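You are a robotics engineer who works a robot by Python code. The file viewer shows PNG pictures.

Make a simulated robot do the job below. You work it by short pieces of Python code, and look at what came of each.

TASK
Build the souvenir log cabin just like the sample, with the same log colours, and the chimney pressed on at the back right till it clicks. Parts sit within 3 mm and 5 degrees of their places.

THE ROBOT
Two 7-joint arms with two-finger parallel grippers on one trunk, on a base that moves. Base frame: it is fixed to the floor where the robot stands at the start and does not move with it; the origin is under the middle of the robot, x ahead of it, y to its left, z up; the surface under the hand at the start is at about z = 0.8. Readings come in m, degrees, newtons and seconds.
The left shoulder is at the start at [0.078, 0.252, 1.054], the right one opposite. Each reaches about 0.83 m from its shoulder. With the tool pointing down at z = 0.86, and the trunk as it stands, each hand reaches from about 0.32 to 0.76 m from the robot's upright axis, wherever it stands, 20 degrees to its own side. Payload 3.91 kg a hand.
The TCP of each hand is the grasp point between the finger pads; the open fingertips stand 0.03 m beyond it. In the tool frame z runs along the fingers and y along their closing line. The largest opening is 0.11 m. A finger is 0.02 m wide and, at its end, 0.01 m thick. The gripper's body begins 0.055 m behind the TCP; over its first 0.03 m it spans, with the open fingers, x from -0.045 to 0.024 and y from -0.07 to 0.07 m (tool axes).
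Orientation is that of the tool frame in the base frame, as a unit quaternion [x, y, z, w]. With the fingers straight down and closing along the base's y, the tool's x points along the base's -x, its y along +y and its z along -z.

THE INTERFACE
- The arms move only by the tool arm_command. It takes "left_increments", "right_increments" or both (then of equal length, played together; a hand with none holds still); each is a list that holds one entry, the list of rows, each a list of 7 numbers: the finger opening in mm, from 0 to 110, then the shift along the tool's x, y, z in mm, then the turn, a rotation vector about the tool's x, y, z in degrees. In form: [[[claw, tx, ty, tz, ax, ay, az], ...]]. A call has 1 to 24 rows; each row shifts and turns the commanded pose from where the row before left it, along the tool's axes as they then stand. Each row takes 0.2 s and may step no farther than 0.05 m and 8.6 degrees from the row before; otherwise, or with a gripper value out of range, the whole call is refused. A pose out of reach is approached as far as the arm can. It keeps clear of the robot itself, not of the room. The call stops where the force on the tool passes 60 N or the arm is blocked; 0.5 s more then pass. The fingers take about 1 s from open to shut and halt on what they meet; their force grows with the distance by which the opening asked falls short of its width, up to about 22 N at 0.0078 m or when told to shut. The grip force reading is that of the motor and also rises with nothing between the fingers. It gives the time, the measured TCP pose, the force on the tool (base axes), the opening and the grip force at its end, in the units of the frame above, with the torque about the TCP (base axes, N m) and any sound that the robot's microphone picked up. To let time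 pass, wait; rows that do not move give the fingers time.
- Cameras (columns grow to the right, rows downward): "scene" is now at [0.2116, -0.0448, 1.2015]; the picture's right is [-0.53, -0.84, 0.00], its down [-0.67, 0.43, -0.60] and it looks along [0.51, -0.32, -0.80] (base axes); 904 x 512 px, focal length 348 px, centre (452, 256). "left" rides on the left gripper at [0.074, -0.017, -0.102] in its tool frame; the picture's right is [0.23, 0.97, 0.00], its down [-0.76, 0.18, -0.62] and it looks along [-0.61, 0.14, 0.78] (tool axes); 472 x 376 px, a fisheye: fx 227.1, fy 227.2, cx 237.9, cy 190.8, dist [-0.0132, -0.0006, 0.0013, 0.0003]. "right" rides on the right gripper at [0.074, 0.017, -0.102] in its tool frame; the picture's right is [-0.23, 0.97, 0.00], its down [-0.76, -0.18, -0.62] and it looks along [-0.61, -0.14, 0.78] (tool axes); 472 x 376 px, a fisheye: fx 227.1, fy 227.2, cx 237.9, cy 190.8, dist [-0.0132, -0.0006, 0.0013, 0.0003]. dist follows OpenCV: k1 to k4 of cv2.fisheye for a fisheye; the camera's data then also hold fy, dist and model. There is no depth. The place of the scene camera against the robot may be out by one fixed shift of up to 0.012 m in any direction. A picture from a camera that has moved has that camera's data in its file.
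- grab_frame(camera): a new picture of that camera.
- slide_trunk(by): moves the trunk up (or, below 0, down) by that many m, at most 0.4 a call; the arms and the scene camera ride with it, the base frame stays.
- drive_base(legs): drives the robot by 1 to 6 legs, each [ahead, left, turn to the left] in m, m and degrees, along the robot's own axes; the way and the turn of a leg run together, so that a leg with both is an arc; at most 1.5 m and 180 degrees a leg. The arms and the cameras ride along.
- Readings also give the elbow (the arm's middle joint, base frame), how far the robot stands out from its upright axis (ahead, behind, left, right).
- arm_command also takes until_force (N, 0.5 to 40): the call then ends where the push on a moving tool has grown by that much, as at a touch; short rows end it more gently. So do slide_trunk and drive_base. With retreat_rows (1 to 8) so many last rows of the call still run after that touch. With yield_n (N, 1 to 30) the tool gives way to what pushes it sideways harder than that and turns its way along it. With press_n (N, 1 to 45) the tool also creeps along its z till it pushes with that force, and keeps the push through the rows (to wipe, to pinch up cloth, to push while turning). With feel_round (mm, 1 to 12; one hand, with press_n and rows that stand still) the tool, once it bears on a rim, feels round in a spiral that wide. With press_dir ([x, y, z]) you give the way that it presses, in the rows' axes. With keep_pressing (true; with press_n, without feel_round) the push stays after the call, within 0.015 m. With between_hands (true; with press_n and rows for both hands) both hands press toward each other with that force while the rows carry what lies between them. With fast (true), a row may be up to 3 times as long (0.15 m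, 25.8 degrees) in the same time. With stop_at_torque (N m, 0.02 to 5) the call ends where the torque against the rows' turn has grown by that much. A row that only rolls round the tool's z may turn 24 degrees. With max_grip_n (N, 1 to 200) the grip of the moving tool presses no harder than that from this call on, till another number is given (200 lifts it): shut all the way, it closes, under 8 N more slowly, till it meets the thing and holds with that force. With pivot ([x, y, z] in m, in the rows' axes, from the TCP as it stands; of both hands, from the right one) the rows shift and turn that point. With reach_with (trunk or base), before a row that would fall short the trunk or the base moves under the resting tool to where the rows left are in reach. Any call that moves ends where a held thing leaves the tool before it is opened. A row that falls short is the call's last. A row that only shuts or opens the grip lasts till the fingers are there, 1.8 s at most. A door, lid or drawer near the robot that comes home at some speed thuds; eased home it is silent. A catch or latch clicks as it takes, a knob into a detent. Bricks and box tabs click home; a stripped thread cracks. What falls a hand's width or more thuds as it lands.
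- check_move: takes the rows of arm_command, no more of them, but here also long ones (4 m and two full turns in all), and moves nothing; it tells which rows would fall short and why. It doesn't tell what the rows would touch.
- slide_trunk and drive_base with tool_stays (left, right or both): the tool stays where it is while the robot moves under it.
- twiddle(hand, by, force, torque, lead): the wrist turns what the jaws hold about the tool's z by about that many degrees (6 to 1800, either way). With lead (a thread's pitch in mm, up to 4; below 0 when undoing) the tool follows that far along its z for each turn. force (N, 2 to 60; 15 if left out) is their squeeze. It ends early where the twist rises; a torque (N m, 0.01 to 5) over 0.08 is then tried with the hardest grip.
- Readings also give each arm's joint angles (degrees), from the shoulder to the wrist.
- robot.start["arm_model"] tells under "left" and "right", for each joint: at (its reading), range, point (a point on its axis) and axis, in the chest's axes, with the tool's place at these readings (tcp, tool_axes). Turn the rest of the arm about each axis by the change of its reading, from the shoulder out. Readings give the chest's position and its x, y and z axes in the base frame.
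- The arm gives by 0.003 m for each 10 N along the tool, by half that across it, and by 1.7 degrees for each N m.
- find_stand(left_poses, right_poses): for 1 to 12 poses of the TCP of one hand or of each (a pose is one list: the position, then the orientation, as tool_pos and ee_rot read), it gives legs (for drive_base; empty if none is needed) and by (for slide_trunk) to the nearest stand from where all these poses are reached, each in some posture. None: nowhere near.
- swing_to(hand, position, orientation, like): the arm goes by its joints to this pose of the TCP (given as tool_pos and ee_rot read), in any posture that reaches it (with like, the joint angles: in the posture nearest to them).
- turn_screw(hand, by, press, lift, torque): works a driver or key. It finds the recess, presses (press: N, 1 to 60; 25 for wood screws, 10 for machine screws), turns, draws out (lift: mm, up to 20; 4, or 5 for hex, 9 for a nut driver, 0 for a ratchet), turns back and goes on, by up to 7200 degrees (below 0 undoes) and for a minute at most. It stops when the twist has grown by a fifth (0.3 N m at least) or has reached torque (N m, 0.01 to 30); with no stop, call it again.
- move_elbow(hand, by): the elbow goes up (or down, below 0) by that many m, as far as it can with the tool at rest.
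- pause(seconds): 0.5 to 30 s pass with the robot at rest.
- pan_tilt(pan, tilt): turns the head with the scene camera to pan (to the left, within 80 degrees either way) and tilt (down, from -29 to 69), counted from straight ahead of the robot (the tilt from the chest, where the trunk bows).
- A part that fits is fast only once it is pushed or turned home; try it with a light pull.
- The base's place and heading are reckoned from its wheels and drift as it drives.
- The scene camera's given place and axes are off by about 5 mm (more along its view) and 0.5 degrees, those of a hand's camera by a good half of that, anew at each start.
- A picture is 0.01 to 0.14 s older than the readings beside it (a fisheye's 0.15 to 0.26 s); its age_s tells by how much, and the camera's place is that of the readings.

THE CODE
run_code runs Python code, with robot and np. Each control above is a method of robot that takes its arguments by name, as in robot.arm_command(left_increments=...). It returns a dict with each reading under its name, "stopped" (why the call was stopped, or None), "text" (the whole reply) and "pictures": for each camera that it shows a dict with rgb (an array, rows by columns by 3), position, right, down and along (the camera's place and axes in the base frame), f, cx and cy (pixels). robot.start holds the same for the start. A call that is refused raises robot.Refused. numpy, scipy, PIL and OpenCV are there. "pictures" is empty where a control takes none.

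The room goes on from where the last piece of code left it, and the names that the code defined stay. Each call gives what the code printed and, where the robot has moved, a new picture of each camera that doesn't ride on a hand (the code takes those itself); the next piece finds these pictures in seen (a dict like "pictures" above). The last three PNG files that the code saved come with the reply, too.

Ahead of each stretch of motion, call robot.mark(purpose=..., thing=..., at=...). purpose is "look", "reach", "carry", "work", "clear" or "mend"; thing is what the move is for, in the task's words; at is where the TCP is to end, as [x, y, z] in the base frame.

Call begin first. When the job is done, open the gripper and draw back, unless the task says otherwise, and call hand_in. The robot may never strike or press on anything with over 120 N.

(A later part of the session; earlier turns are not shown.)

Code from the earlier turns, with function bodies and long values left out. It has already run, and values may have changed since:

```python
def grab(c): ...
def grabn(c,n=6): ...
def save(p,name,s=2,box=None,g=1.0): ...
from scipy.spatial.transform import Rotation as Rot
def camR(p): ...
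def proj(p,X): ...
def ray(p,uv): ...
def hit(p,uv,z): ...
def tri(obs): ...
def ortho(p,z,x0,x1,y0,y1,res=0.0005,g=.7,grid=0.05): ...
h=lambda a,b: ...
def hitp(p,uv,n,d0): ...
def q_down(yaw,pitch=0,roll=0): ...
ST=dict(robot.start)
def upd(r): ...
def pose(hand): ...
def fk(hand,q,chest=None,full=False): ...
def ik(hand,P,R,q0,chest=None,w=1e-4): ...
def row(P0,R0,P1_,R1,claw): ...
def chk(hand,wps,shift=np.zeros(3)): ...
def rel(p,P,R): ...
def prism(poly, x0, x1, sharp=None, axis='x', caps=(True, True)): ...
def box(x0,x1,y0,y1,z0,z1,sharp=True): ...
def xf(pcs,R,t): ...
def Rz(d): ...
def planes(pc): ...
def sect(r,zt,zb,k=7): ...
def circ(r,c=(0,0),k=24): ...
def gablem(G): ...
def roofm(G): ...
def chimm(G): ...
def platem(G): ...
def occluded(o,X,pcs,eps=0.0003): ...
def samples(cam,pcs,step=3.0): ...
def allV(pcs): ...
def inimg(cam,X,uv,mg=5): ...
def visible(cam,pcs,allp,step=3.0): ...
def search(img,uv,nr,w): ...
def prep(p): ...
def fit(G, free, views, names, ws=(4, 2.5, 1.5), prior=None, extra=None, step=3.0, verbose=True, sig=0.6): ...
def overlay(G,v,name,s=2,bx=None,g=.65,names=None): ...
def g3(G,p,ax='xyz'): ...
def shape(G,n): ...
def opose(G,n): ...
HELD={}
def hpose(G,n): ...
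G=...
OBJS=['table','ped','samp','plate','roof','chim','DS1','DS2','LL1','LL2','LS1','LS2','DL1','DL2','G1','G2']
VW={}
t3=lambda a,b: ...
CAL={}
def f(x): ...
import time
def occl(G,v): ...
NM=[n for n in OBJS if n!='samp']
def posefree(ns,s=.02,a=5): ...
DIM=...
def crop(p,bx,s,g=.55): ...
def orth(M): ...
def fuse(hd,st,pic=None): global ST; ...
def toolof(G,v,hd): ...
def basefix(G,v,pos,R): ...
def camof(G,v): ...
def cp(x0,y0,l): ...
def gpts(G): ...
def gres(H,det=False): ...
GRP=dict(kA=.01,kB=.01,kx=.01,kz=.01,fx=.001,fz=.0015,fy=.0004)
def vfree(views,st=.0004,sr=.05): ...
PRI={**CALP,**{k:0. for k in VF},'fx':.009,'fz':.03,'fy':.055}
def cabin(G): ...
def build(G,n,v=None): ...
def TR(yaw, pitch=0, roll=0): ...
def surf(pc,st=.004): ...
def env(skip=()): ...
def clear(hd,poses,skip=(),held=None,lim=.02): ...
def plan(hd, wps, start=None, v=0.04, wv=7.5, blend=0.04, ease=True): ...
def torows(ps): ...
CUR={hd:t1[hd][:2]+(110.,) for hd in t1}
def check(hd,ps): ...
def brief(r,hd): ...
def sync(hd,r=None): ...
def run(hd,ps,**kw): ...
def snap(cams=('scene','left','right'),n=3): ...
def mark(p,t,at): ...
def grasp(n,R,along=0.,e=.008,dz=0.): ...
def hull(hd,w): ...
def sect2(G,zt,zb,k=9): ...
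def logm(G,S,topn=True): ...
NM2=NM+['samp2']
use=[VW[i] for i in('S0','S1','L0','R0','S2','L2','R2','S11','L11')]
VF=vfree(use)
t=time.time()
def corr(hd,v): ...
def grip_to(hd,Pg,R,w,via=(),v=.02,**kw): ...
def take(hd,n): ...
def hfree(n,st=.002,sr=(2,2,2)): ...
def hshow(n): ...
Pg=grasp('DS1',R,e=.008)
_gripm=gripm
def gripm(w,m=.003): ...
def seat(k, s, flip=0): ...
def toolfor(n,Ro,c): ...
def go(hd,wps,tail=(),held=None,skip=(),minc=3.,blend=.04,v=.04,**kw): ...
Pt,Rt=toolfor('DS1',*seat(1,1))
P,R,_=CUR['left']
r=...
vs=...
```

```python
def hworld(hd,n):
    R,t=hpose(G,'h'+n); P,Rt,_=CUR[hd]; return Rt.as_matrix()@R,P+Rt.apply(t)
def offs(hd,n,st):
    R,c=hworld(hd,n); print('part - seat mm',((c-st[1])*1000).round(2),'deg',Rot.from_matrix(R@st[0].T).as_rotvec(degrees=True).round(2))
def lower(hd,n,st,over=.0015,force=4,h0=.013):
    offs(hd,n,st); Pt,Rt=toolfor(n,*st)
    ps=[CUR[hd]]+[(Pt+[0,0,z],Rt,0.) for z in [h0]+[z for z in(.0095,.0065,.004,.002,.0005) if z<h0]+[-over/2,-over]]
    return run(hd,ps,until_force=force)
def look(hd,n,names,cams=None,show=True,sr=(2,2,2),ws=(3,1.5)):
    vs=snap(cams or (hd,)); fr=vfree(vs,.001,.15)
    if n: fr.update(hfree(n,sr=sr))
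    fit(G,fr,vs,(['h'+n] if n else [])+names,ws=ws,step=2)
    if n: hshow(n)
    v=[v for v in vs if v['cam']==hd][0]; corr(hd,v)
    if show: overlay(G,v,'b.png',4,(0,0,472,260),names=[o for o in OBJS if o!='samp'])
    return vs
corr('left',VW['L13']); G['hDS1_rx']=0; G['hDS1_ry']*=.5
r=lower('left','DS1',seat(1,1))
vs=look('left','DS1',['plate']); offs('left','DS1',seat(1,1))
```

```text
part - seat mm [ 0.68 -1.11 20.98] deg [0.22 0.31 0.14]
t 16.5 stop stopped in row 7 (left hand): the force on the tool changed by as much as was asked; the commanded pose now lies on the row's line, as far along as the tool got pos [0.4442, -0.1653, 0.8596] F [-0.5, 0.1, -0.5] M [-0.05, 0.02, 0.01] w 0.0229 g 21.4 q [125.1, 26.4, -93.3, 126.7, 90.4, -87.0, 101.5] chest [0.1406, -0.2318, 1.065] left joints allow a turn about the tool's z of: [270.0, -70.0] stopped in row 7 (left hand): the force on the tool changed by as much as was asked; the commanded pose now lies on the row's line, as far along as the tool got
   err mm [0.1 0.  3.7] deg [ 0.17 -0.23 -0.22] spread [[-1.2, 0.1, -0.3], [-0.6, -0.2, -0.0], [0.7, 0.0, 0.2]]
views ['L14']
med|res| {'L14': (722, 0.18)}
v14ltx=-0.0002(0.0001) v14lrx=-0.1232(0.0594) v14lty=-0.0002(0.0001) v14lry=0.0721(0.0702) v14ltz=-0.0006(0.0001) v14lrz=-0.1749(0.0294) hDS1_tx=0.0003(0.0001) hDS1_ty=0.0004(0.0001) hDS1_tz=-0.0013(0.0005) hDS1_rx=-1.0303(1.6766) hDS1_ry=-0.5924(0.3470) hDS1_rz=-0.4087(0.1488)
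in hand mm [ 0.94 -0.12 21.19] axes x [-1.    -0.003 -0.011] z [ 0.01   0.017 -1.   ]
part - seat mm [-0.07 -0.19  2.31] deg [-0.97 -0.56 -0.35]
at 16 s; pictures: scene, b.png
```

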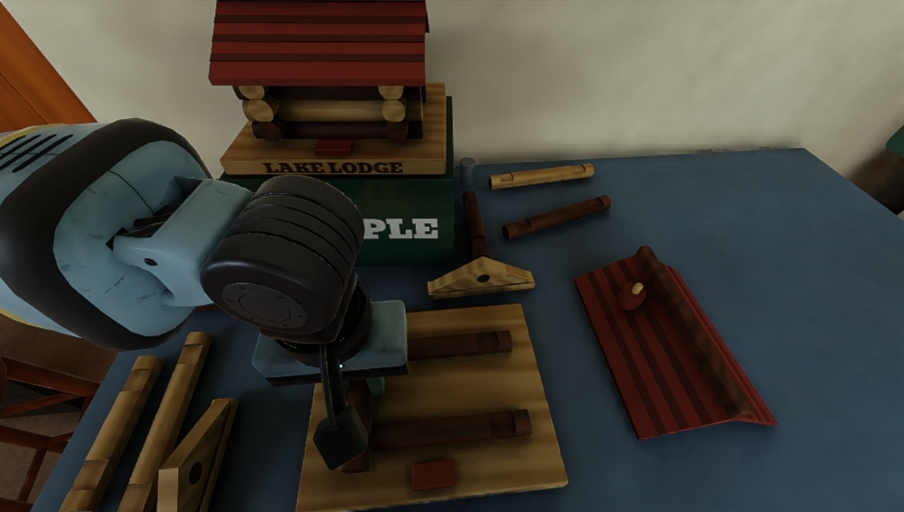

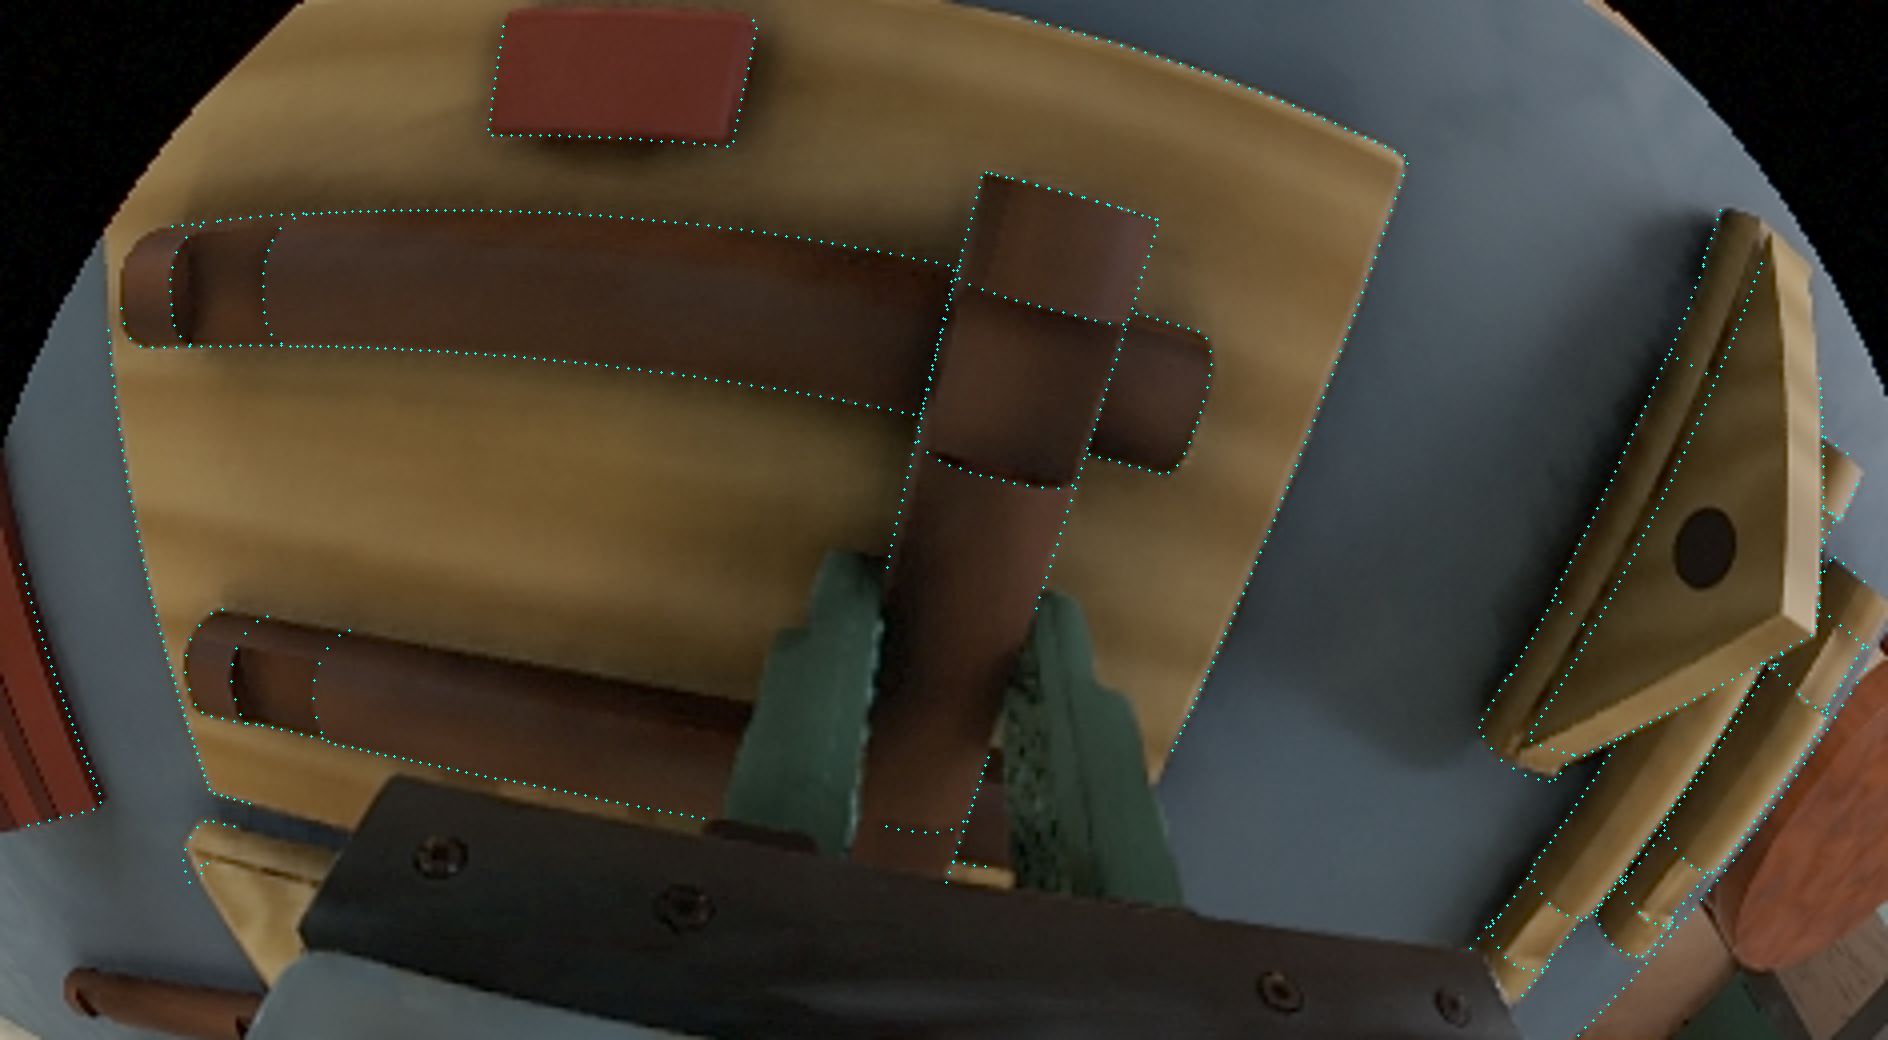

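```python
def look(hd,n,names,cams=None,show=True,sr=(2,.7,2),ws=(3,1.5),more=None,sz=.0006):
    vs=snap(cams or (hd,)); fr=vfree(vs,.001,.15)
    if n: fr.update(hfree(n,sr=sr)); fr['h'+n+'_tz']=sz
    pr={k:0. for k in fr}; fr.update(more or {})
    fit(G,fr,vs,(['h'+n] if n else [])+names,ws=ws,step=2,prior=pr)
    if n: hshow(n)
    v=[v for v in vs if v['cam']==hd][0]; corr(hd,v)
    if show: overlay(G,v,'b.png',4,(0,0,472,260),names=[o for o in OBJS if o!='samp'])
    return vs
def put(n,st):
    OBJS[OBJS.index('h'+n)]=n+'p'; n+='p'; R,c=st
    G[n+'_x'],G[n+'_y']=c[:2]; G[n+'_a']=float(np.degrees(np.arctan2(R[1,0],R[0,0]))); G[n+'_z']=0; G[n+'_z']=c[2]-opose(G,n)[1][2]; SEAT[n]=st
SEAT={}
def opengrip(hd,w):
    r=upd(robot.arm_command(**{hd+'_increments':[[[w,0,0,0,0,0,0]]]})); CUR[hd]=CUR[hd][:2]+(float(w),); brief(r,hd)
def pfree(ns):
    d={}
    for n in ns: d.update({n+'_x':.003,n+'_y':.003,n+'_z':.004,n+'_a':2,n+'_p':2})
    return d
def report(ns=None):
    for n in ns or SEAT:
        R,c=opose(G,n); print(n,'off mm',((c-SEAT[n][1])*1000).round(1),'deg',Rot.from_matrix(R@SEAT[n][0].T).as_rotvec(degrees=True).round(1))
R=TR(G['LL1_a']); Pg=grasp('LL1',R); P,R0,_=CUR['left']
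mark('clear','dark short log',P+[0,0,.06])
opengrip('left',40); put('DS1',seat(1,1))
mark('reach','light long log',Pg)
r=go('left',[(P+[0,0,.07],R0,40),(Pg+[0,0,.095],R,40),(Pg+[0,0,.045],R,40)],tail=[(Pg,R,40)],blend=.035)
if r:
    vs=look('left',None,['plate','DS1p','LL1','LS2','G1','table'],cams=('scene','left'),more={**pfree(['DS1p']),**posefree(['LL1'],.001,.5)}); report()
    overlay(G,vs[0],'a.png',6,(285,290,585,512),names=['DS1p'])
```

```text
t 17.0 stop None pos [0.4442, -0.1653, 0.8595] F [0.4, 0.0, -0.6] M [0.02, 0.0, 0.03] w 0.0401 g 0.0 q [125.1, 26.4, -93.3, 126.7, 90.4, -86.9, 101.5] chest [0.1406, -0.2318, 1.065] left joints allow a turn about the tool's z of: [270.0, -70.0]
10 {'plate': (27.3, 'tip', 0), 'DS1p': (9.6, 'tip', 0), 'G1': (17.1, 'tip', 9), 'LL1': (29.3, 'tip', 9)} every row is in reach
t 19.4 stop None pos [0.4335, 0.0413, 0.8755] F [0.2, 0.1, -0.8] M [-0.02, 0.0, 0.01] w 0.0401 g 0.0 q [123.3, 68.9, -88.2, 139.9, 91.9, -91.3, 74.0] chest [0.1407, -0.2317, 1.0649] left joints allow a turn about the tool's z of: [240.0, -90.0]
   err mm [-2.8  0.1 -0.7] deg [-0.01 -0.1   0.19] spread [[0.3, 0.3, -0.6], [0.7, 1.7, 0.1], [-0.3, -0.6, 0.2]]
views ['S15', 'L15']
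med|res| {'S15': (1539, 0.18), 'L15': (853, 0.27)}
vS15tx=-0.0000(0.0002) vS15rx=0.0193(0.0136) vS15ty=-0.0001(0.0001) vS15ry=-0.0041(0.0267) vS15tz=0.0001(0.0001) vS15rz=0.0238(0.0159) v15ltx=0.0009(0.0001) v15lrx=0.5605(0.0556) v15lty=-0.0001(0.0001) v15lry=-0.0276(0.0868) v15ltz=0.0036(0.0001) v15lrz=0.1766(0.0334) DS1p_x=0.4440(0.0002) DS1p_y=-0.1649(0.0001) DS1p_z=0.0259(0.0003) DS1p_a=1.2532(0.1316) DS1p_p=-0.1908(0.2574) LL1_x=0.4360(0.0001) LL1_y=0.0395(0.0001) LL1_a=3.0450(0.0496)
DS1p off mm [ 0.3  0.4 -1.1] deg [ 0.  -0.2 -0.1]
at 19 s; pictures: scene, b.png, a.png
```

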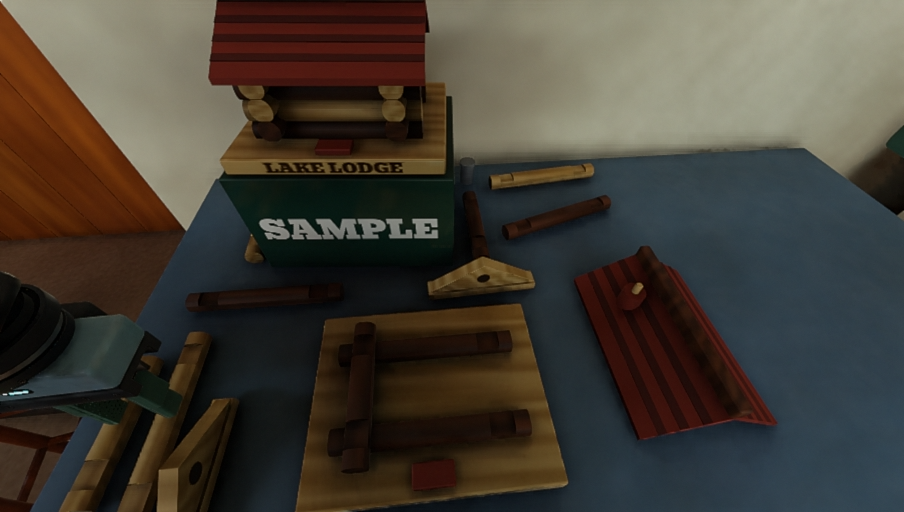

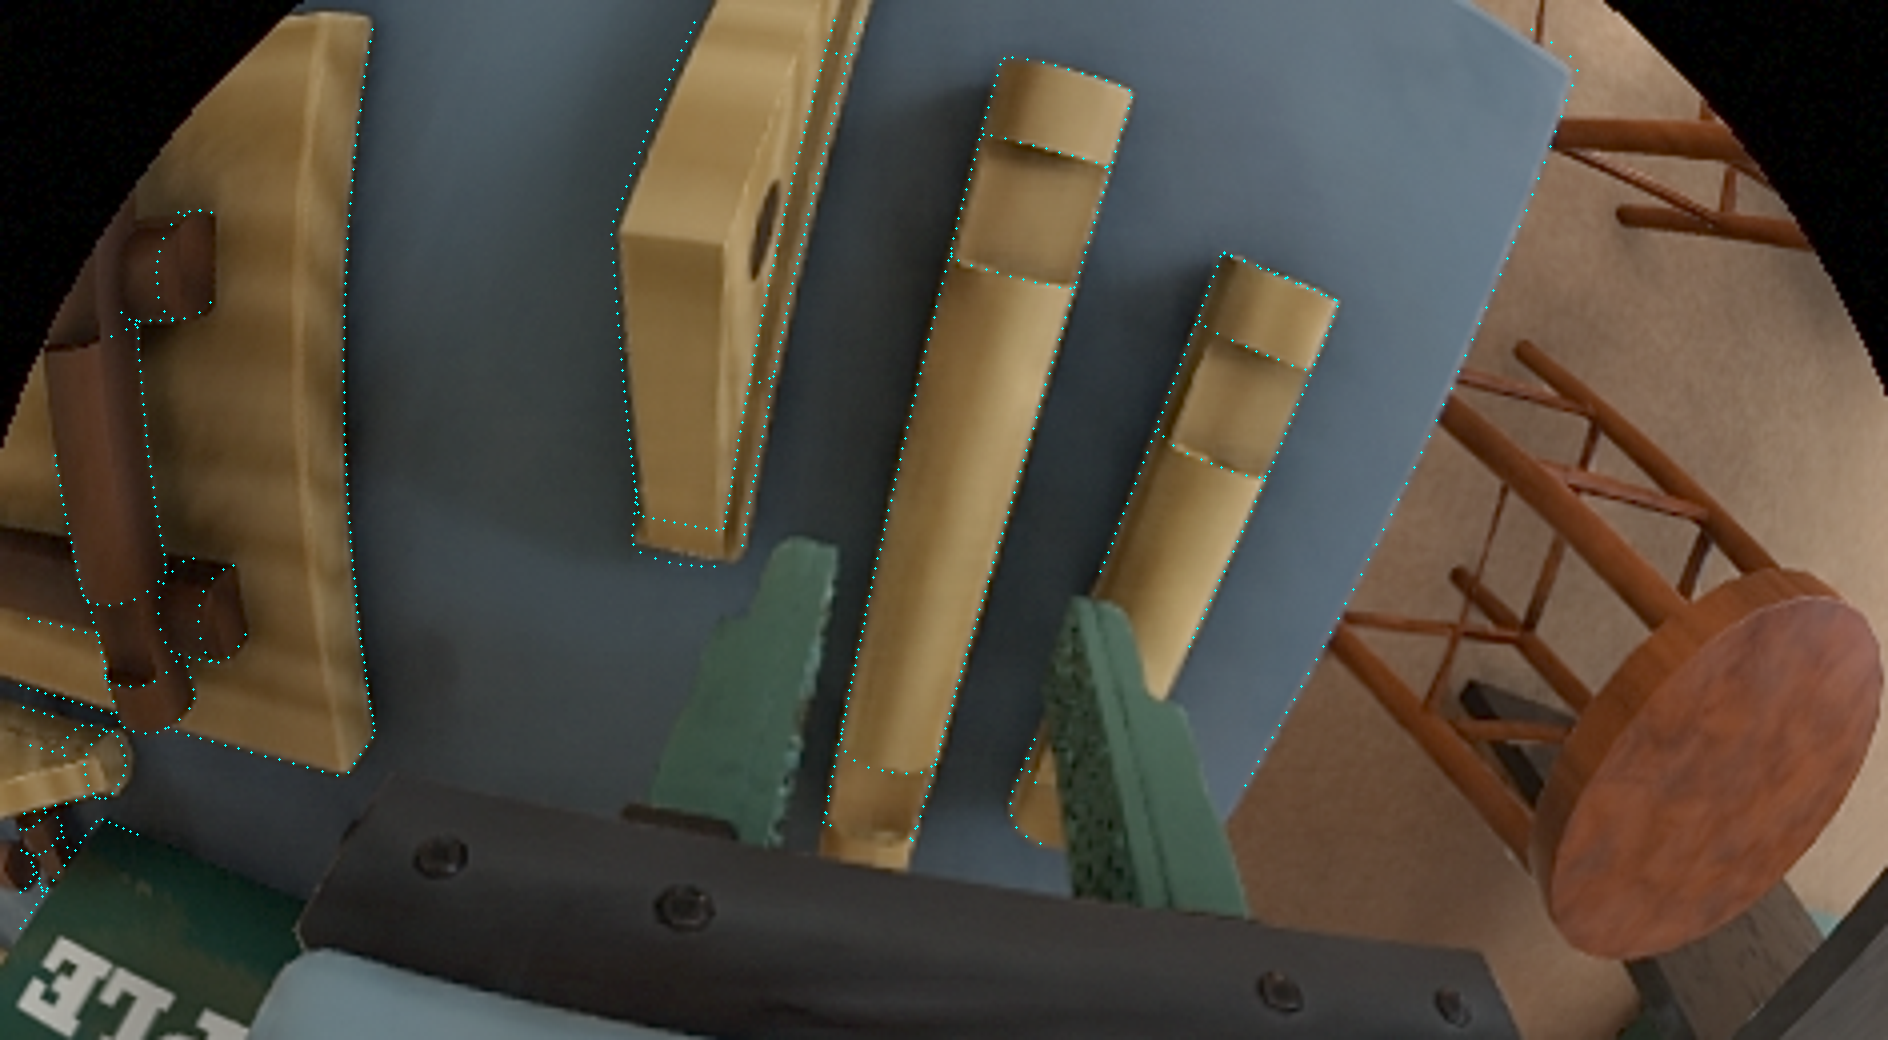

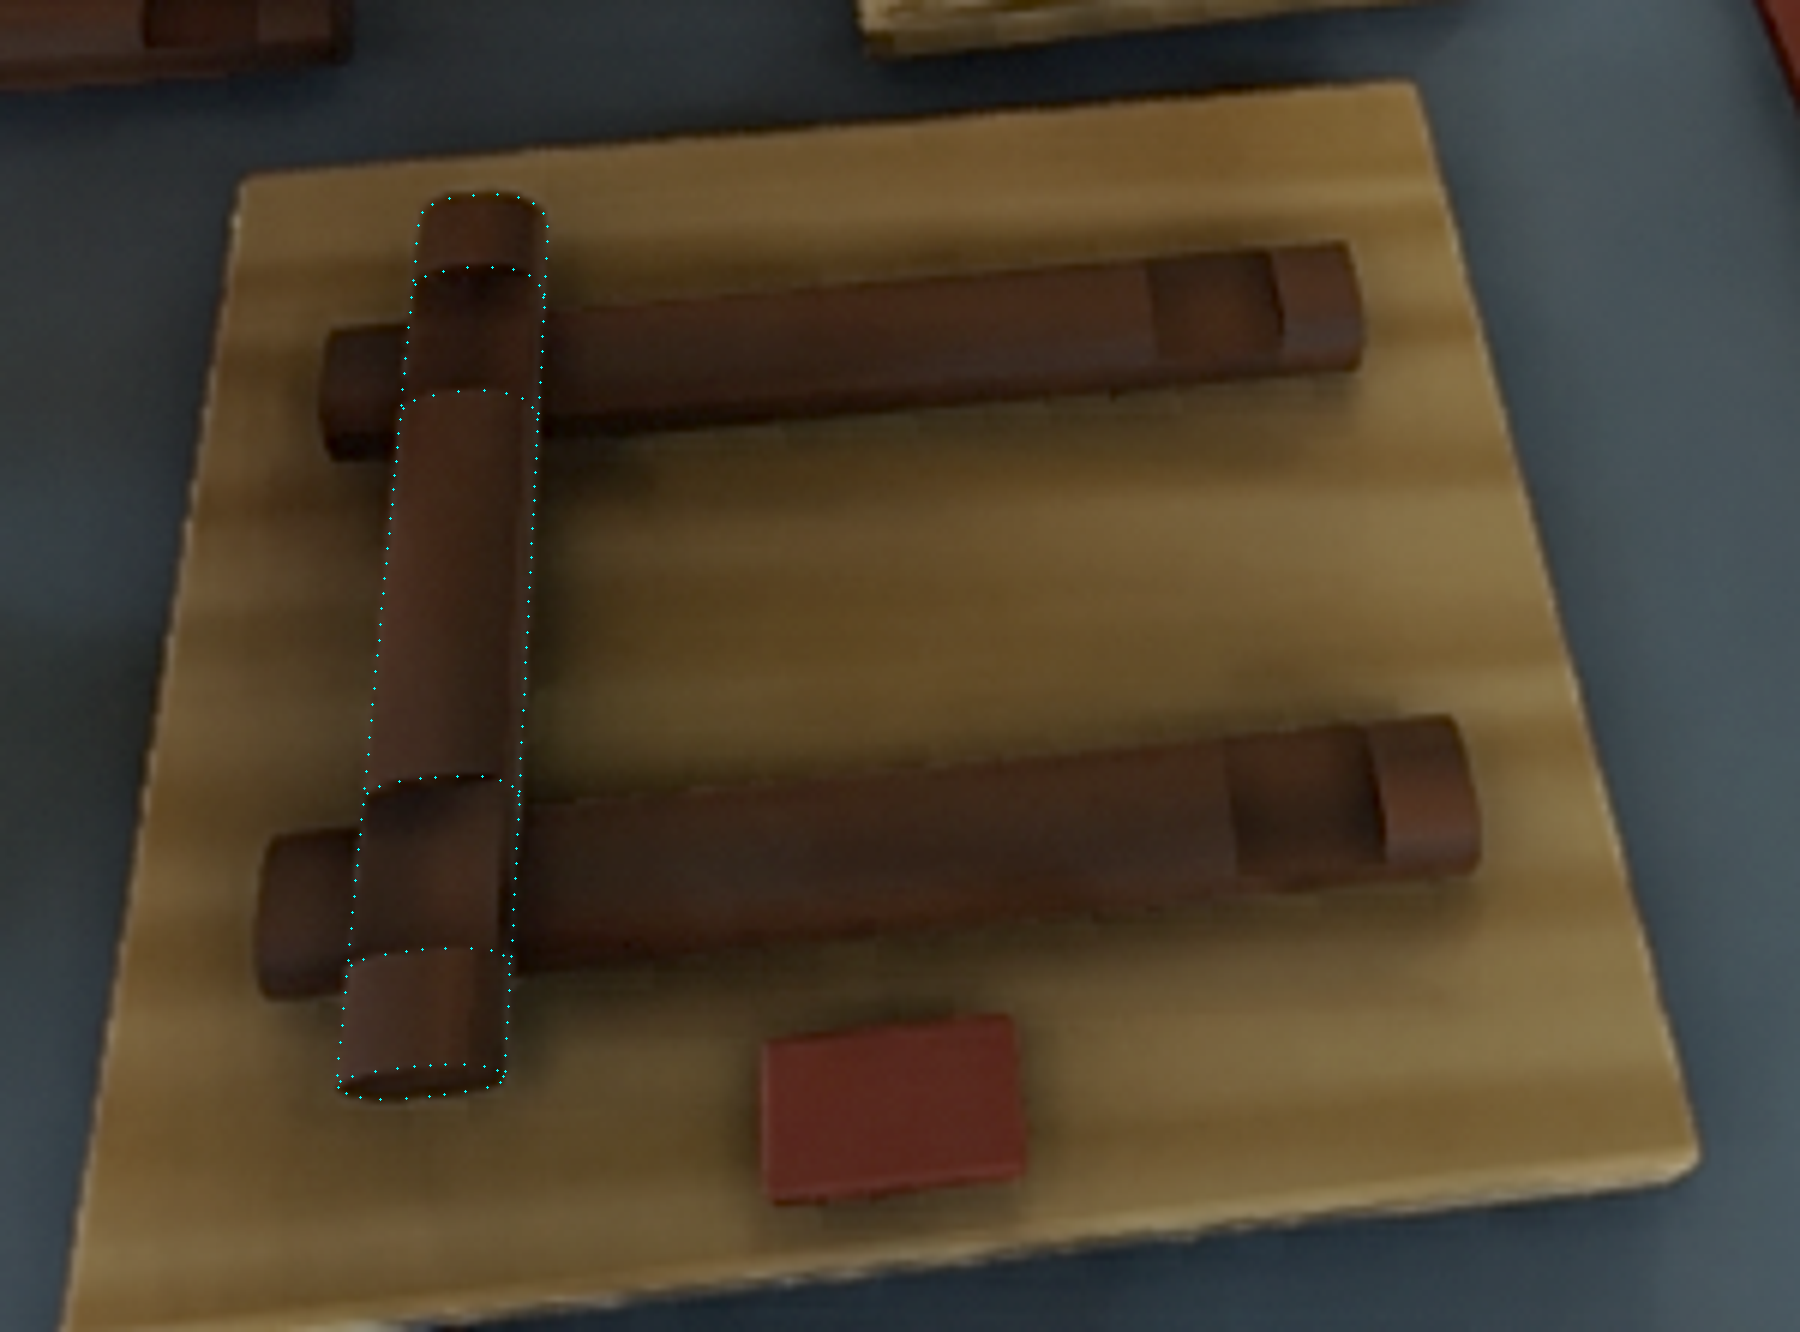

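```python
def tipz(P,R,w): return min((R.apply(p['V'])+P)[:,2].min() for p in hull('left',w/1000)[:3:2])-G['Z0']
for roll in(14,16,18,20):
    for al in(-.016,0):
        R=TR(G['DS2_a'],0,-roll); Pg=grasp('DS2',R,al,.003)
        print(roll,al,round(tipz(Pg,R,33)*1000,1),clear('right',[(Pg,R,33)]))
R=TR(G['DS2_a'],0,-17); Ph=np.array([.60,-.42,.98])
q,e=ik('right',Ph,R,[120,30,-75,90,-90,95,-120]); print(q,e)
qs=np.array(ST['right_joint angles'])
print(clear('right',[(fk('right',qs+(q-qs)*t)[0],Rot.from_matrix(orth(fk('right',qs+(q-qs)*t)[1])),110) for t in np.linspace(0,1,15)],lim=.12))
print(np.array([fk('right',qs+(q-qs)*t)[0] for t in np.linspace(0,1,9)]))
```

```text
14 -0.016 3.0 {'table': (3.0, 'tip', 0), 'ped': (1.9, 'rail', 0), 'DS2': (4.2, 'tip', 0), 'DL2': (7.1, 'fing', 0)}
14 0 3.0 {'table': (3.0, 'tip', 0), 'ped': (0.4, 'rail', 0), 'DS2': (4.2, 'tip', 0), 'DL2': (6.8, 'fing', 0)}
16 -0.016 2.3 {'table': (2.3, 'tip', 0), 'ped': (5.1, 'rail', 0), 'DS2': (4.0, 'tip', 0), 'DL2': (6.0, 'fing', 0)}
16 0 2.3 {'table': (2.3, 'tip', 0), 'ped': (3.7, 'rail', 0), 'DS2': (4.0, 'tip', 0), 'DL2': (6.4, 'fing', 0)}
18 -0.016 1.5 {'table': (1.5, 'tip', 0), 'ped': (8.4, 'rail', 0), 'DS2': (3.9, 'tip', 0), 'DL2': (5.3, 'fing', 0)}
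18 0 1.5 {'table': (1.5, 'tip', 0), 'ped': (6.9, 'rail', 0), 'DS2': (3.9, 'tip', 0), 'DL2': (6.0, 'fing', 0)}
20 -0.016 0.8 {'table': (0.8, 'tip', 0), 'ped': (11.7, 'rail', 0), 'DS2': (4.0, 'tip', 0), 'DL2': (4.9, 'fing', 0)}
20 0 0.8 {'table': (0.8, 'tip', 0), 'ped': (10.2, 'rail', 0), 'DS2': (4.0, 'tip', 0), 'DL2': (5.2, 'fing', 0)}
[ 119.844    44.4949  -67.4736  100.367   -78.4047   96.4994 -123.2107] 2.0478601413578947e-08
{'roof': (43.0, 'tip', 11), 'ped': (76.5, 'tip', 14), 'G2': (115.2, 'tip', 14)}
[[ 0.4135 -0.5059  1.1524]
 [ 0.4241 -0.5757  1.1497]
 [ 0.4343 -0.6286  1.1253]
 [ 0.4535 -0.6544  1.0863]
 [ 0.4841 -0.6484  1.0445]
 [ 0.5213 -0.6122  1.0107]
 [ 0.5567 -0.5539  0.99  ]
 [ 0.5834 -0.4854  0.9813]
 [ 0.6    -0.42    0.98  ]]
at 19 s; pictures: none, as the robot has not moved
```

```python
R=TR(G['DS2_a'],0,-17); Pg=grasp('DS2',R,-.012,.004); Ph=np.array([.62,-.42,1.0])
q,e=ik('right',Ph,R,[120,30,-75,90,-90,95,-120])
mark('reach','dark short log',Pg)
r=upd(robot.swing_to(hand='right',position=Ph.tolist(),orientation=R.as_quat().tolist(),like=q.tolist())); sync('right'); brief(r,'right')
back=R.apply([0,0,-1])
if not r['stopped']:
    r=go('right',[(Pg+back*.10,R,50),(Pg+back*.035,R,34)],tail=[(Pg,R,34)],blend=.04)
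    if r:
        vs=look('right',None,['DS2','DL2','LL2','G2','ped','table','chim'],cams=('scene','right'))
        overlay(G,vs[0],'a.png',names=['DS2'])
```

```text
t 24.0 stop None pos [0.6187, -0.4198, 1.0002] F [0.2, 1.0, 0.1] M [-0.01, 0.0, 0.02] w 0.1101 g 0.0 q [120.8, 41.2, -65.1, 94.3, -79.0, 100.0, -125.6] chest [0.1406, -0.2318, 1.0648]
7 {'ped': (16.3, 'rail', 6), 'DL2': (12.2, 'tip', 6), 'DS2': (19.7, 'tip', 6)} every row is in reach
t 25.8 stop None pos [0.6932, -0.3358, 0.8682] F [0.4, 0.5, 0.2] M [0.0, -0.01, -0.01] w 0.0337 g 0.0 q [111.7, 24.7, -72.4, 75.3, -91.6, 87.4, -132.6] chest [0.1407, -0.2318, 1.0648] right joints allow a turn about the tool's z of: [300.0, -40.0]
   err mm [ 0.5 -0.5  0. ] deg [-0.12 -0.06 -0.14] spread [[-1.6, 0.5, -0.8], [-0.5, -0.7, 0.7], [0.8, -0.0, 0.2]]
views ['S16', 'R16']
med|res| {'S16': (761, 0.2), 'R16': (750, 0.35)}
vS16tx=-0.0006(0.0003) vS16rx=-0.0072(0.0242) vS16ty=0.0003(0.0004) vS16ry=-0.0567(0.0521) vS16tz=-0.0001(0.0003) vS16rz=-0.0099(0.0360) v16rtx=-0.0005(0.0002) v16rrx=0.0554(0.0874) v16rty=-0.0011(0.0001) v16rry=0.1182(0.1295) v16rtz=0.0014(0.0002) v16rrz=0.2295(0.0251)
at 26 s; pictures: scene, b.png, a.png
```

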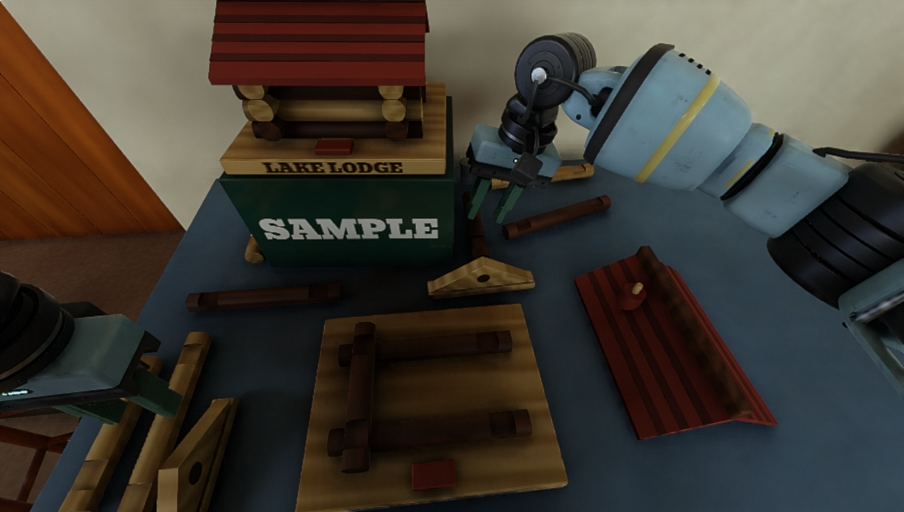

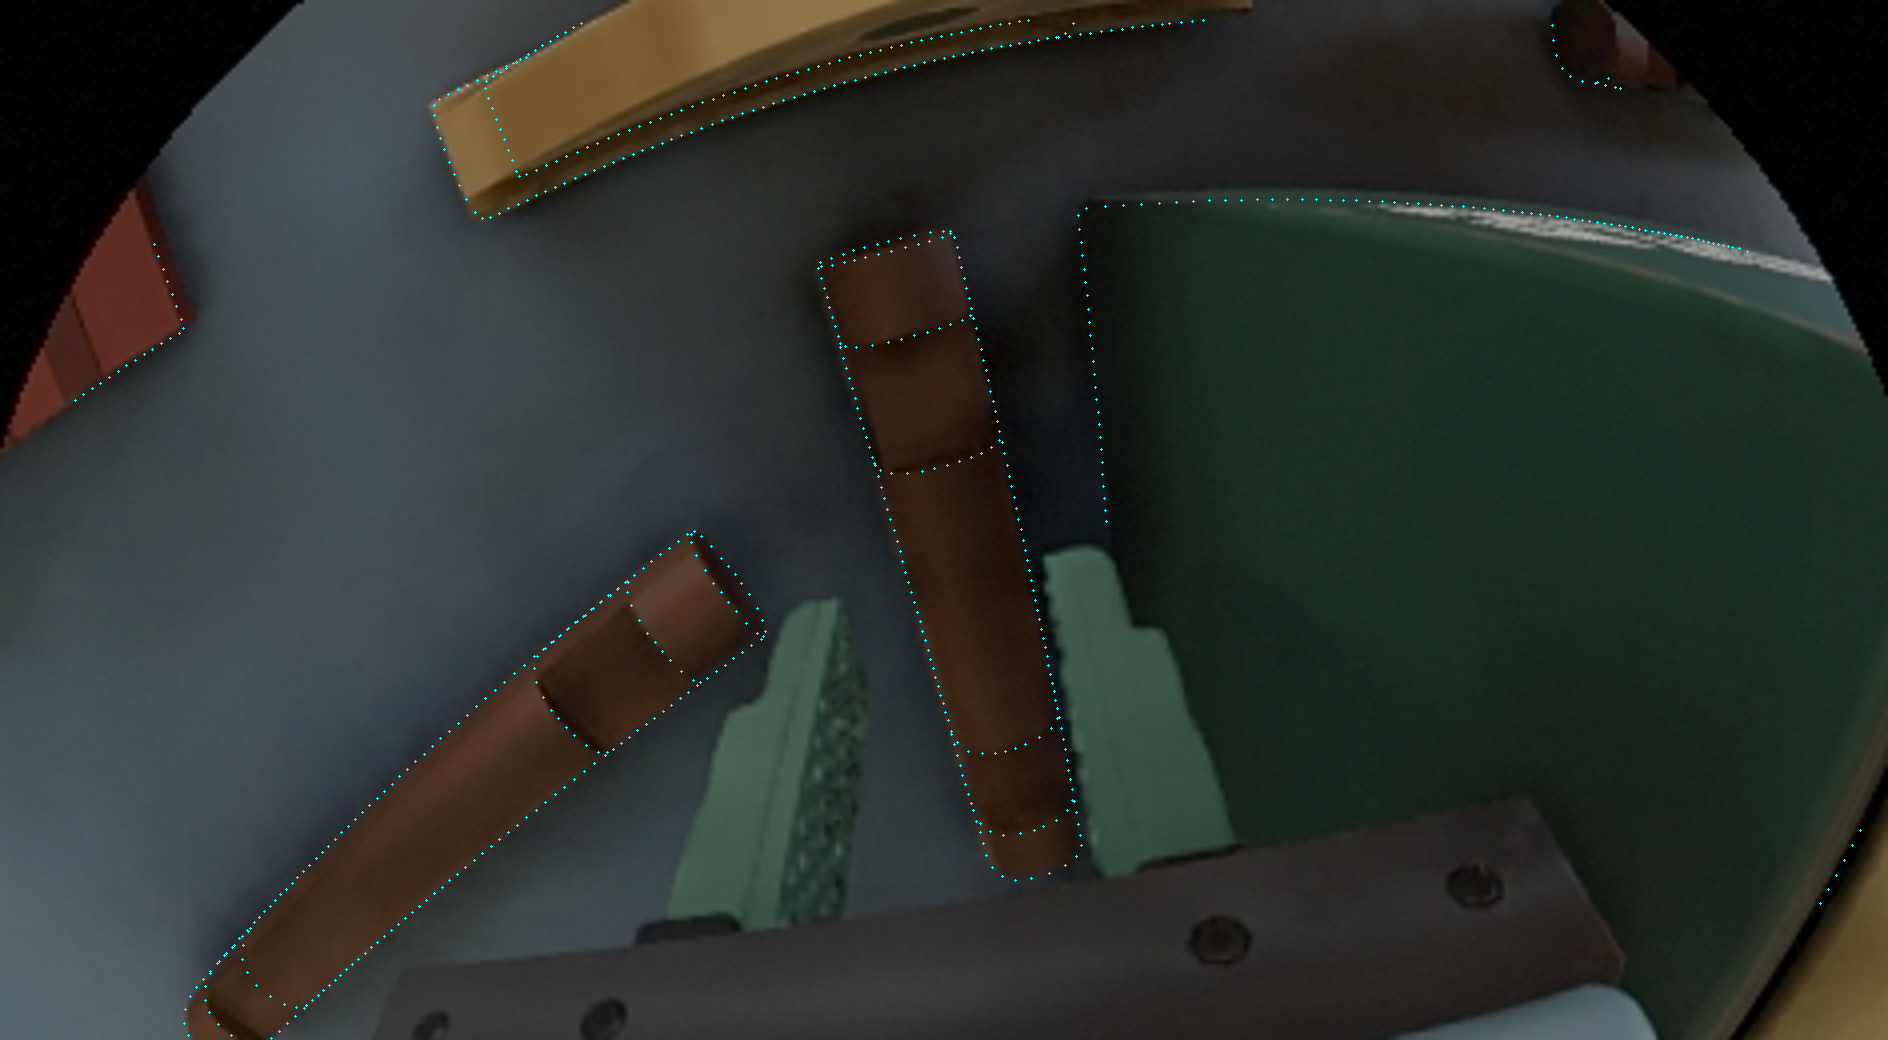

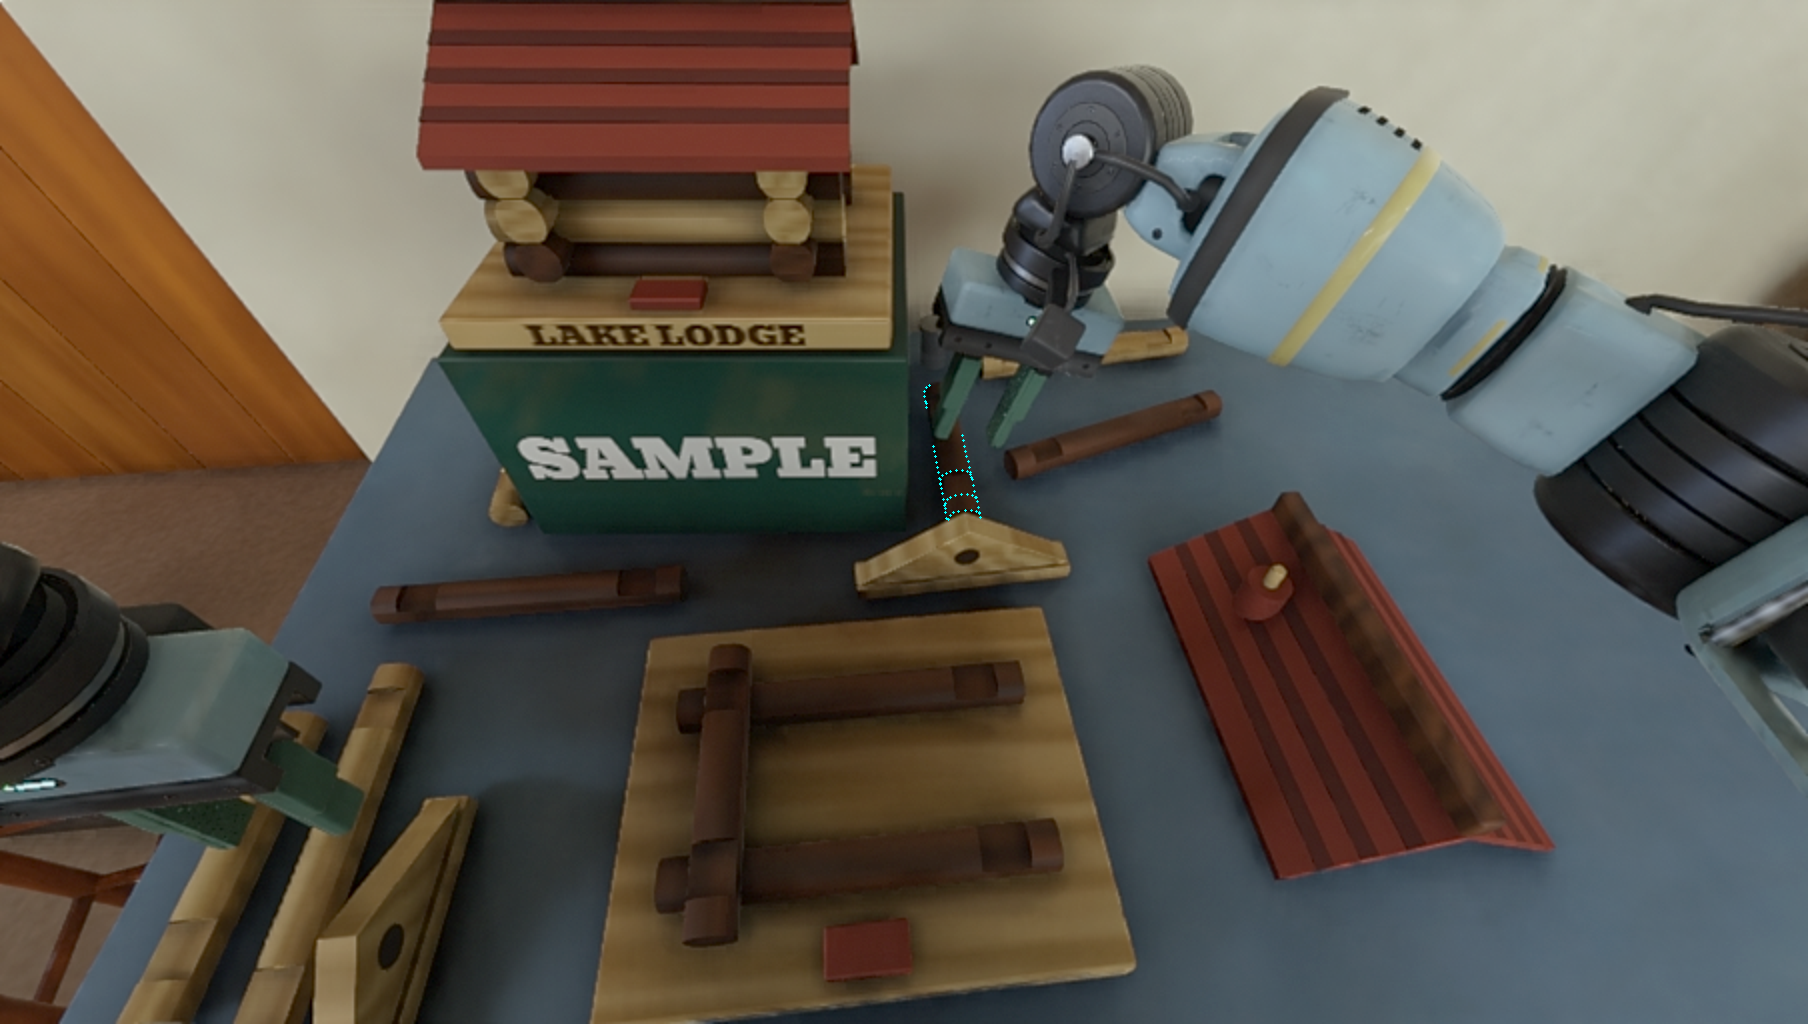

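```python
_build3=build
def build(G,n,v=None):
    if n=='ped': return xf([box(-G['PDF'],G['PDB'],-G['PDY']/2,G['PDY']/2,0,G['PDH'],False)]+xf([box(-G['PLX']/2,G['PLX']/2,-G['PLY']/2,G['PLY']/2,-G['PLH'],0,False)],np.eye(3),np.array([0,0,G['PDH']+G['PLH']])),Rz(G['ped_a']),np.array([G['ped_x'],G['ped_y'],G['Z0']]))
    return _build3(G,n,v)
G.update(PDF=.109,PDB=.10); DIM.pop('PDX',None); DIM.update(PDF=.003,PDB=.003)
_camof=camof
def camof(G,v):
    c=_camof(G,v); k=v['cam']
    if k+'_f' in G:
        c['f']=c['f']*(1+G[k+'_f'])
        if 'fy' in c: c['fy']=c['fy']*(1+G[k+'_f'])
        c['cx']=c['cx']+G[k+'_cx']; c['cy']=c['cy']+G[k+'_cy']
    return c
INT={}
for k in('scene','left','right'): INT.update({k+'_f':.004,k+'_cx':1.,k+'_cy':1.})
PRI.update({k:0. for k in INT})
def occl(G,v):
    o=[]
    for hd,(P,R,w) in v['tools'].items():
        g=gripm(w,.002) if hd==v['cam'] else hull(hd,w)+gripm(w,.004)[:5]
        o+=xf(g,R.as_matrix(),P)
    return o
def bigfit(ids,names,ws=(2,1.5),more=None):
    use=[VW[i] for i in ids]; VF=vfree(use,.0006,.12); PRI.update({k:0. for k in VF})
    sd=fit(G,{**posefree(NM),**DIM,**CAL,**GRP,**VF,**INT,**(more or {})},use,names,ws=ws,prior=PRI,step=4,extra=gres,verbose=False)
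    print(' '.join(f'{k}={G[k]:.4f}' for k in sd if k not in VF))
    for v in use:
        i='v'+(v['id'] if v['cam']=='scene' else v['stop']+v['cam'][0]); print(v['id'],(g3(G,i+'t')*1000).round(1),g3(G,i+'r').round(2))
t=time.time()
bigfit(['S0','S1','L0','R0','S2','L2','R2','S11','L11','L13','L15','R16'],NM2); print(time.time()-t)
overlay(G,VW['R16'],'b.png',4,(0,0,472,260),names=NM);overlay(G,VW['L15'],'a.png',4,(0,0,472,260),names=NM);
```

```text
table_x=0.2752 table_y=0.1400 table_a=1.4433 ped_x=0.7465 ped_y=-0.1475 ped_a=-3.6108 plate_x=0.4452 plate_y=-0.2353 plate_a=1.4429 roof_x=0.4899 roof_y=-0.5276 roof_a=1.3514 chim_x=0.8374 chim_y=-0.3164 DS1_x=0.7405 DS1_y=0.0822 DS1_a=8.7847 DS2_x=0.7050 DS2_y=-0.3164 DS2_a=1.4619 LL1_x=0.4351 LL1_y=0.0399 LL1_a=3.0320 LL2_x=0.8277 LL2_y=-0.4553 LL2_a=97.3253 LS1_x=0.7325 LS1_y=0.0229 LS1_a=4.3309 LS2_x=0.4327 LS2_y=0.0890 LS2_a=1.5205 DL1_x=0.5870 DL1_y=-0.0220 DL1_a=91.1593 DL2_x=0.7169 DL2_y=-0.4559 DL2_a=108.3216 G1_x=0.3786 G1_y=-0.0148 G1_a=1.3850 G2_x=0.5876 G2_y=-0.3107 G2_a=93.8854 D=0.0246 H=0.0237 HN=0.0120 NW=0.0248 OV=0.0279 SS=0.0903 SL=0.1405 SZ=0.0070 GB=0.0638 GH=0.0512 GT=0.0164 RW=0.0733 RT=0.0074 RL=0.2103 BW=0.0131 BH=0.0712 SR=0.0131 SH=0.0541 PR=0.0042 PH=0.0668 PX=0.0454 PY=0.0344 CR=0.0119 CR2=0.0134 CH=0.0432 PLX=0.1995 PLY=0.2502 PLH=0.0205 STX=-0.0809 STA=0.0214 STB=0.0395 STH=0.0074 PDY=0.2696 PDH=0.1618 RS=0.6623 TLX=0.6004 TLY=1.1992 Z0=0.7961 SE=2.4138 SZ1=0.0182 CP=0.0120 RZ=0.0687 CG=0.0019 PDF=0.1057 PDB=0.0981 scene_tx=0.0007 scene_rx=0.2541 scene_ty=-0.0004 scene_ry=0.2271 scene_tz=0.0003 scene_rz=0.7892 left_tx=0.0010 left_rx=0.1971 left_ty=0.0024 left_ry=-0.1431 left_tz=-0.0049 left_rz=-0.0069 right_tx=-0.0002 right_rx=0.0155 right_ty=0.0007 right_ry=-0.0661 right_tz=-0.0020 right_rz=0.2881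 scene_sx=-0.0025 scene_sy=-0.0073 scene_sz=-0.0072 b0x=-0.0001 b0y=-0.0006 b0a=0.0295 kA=0.0458 kB=0.0252 kx=0.0218 kz=-0.0628 fx=0.0092 fz=0.0301 fy=0.0551 scene_f=-0.0022 scene_cx=-0.0969 scene_cy=0.0838 left_f=-0.0019 left_cx=0.3882 left_cy=0.5839 right_f=0.0007 right_cx=0.7437 right_cy=0.3520
S0 [ 0.2 -0.2 -0.5] [-0.   -0.01  0.01]
S1 [-0.1  0.3 -0. ] [-0.01 -0.02 -0.02]
L0 [-0.1 -0.4 -1.3] [-0.05  0.01  0.02]
R0 [-0.   0.2 -0.4] [-0.04 -0.05  0.03]
S2 [-0.1 -0.1  0.2] [-0.01  0.03  0.03]
L2 [ 0.3 -0.  -1.3] [-0.01 -0.04 -0.03]
R2 [-0.7 -0.4 -0.2] [-0.03 -0.06  0.03]
S11 [-0.  -0.1  0.2] [-0.    0.02  0.03]
L11 [ 0.1  1.1 -0.2] [0.04 0.01 0.06]
L13 [ 0.3 -0.2 -0.3] [-0.1   0.08 -0.09]
L15 [0.1 0.5 3.1] [0.11 0.05 0.08]
R16 [-0.  -0.8  0.6] [ 0.04 -0.01 -0.02]
34.731406927108765
at 26 s; pictures: b.png, a.png
```

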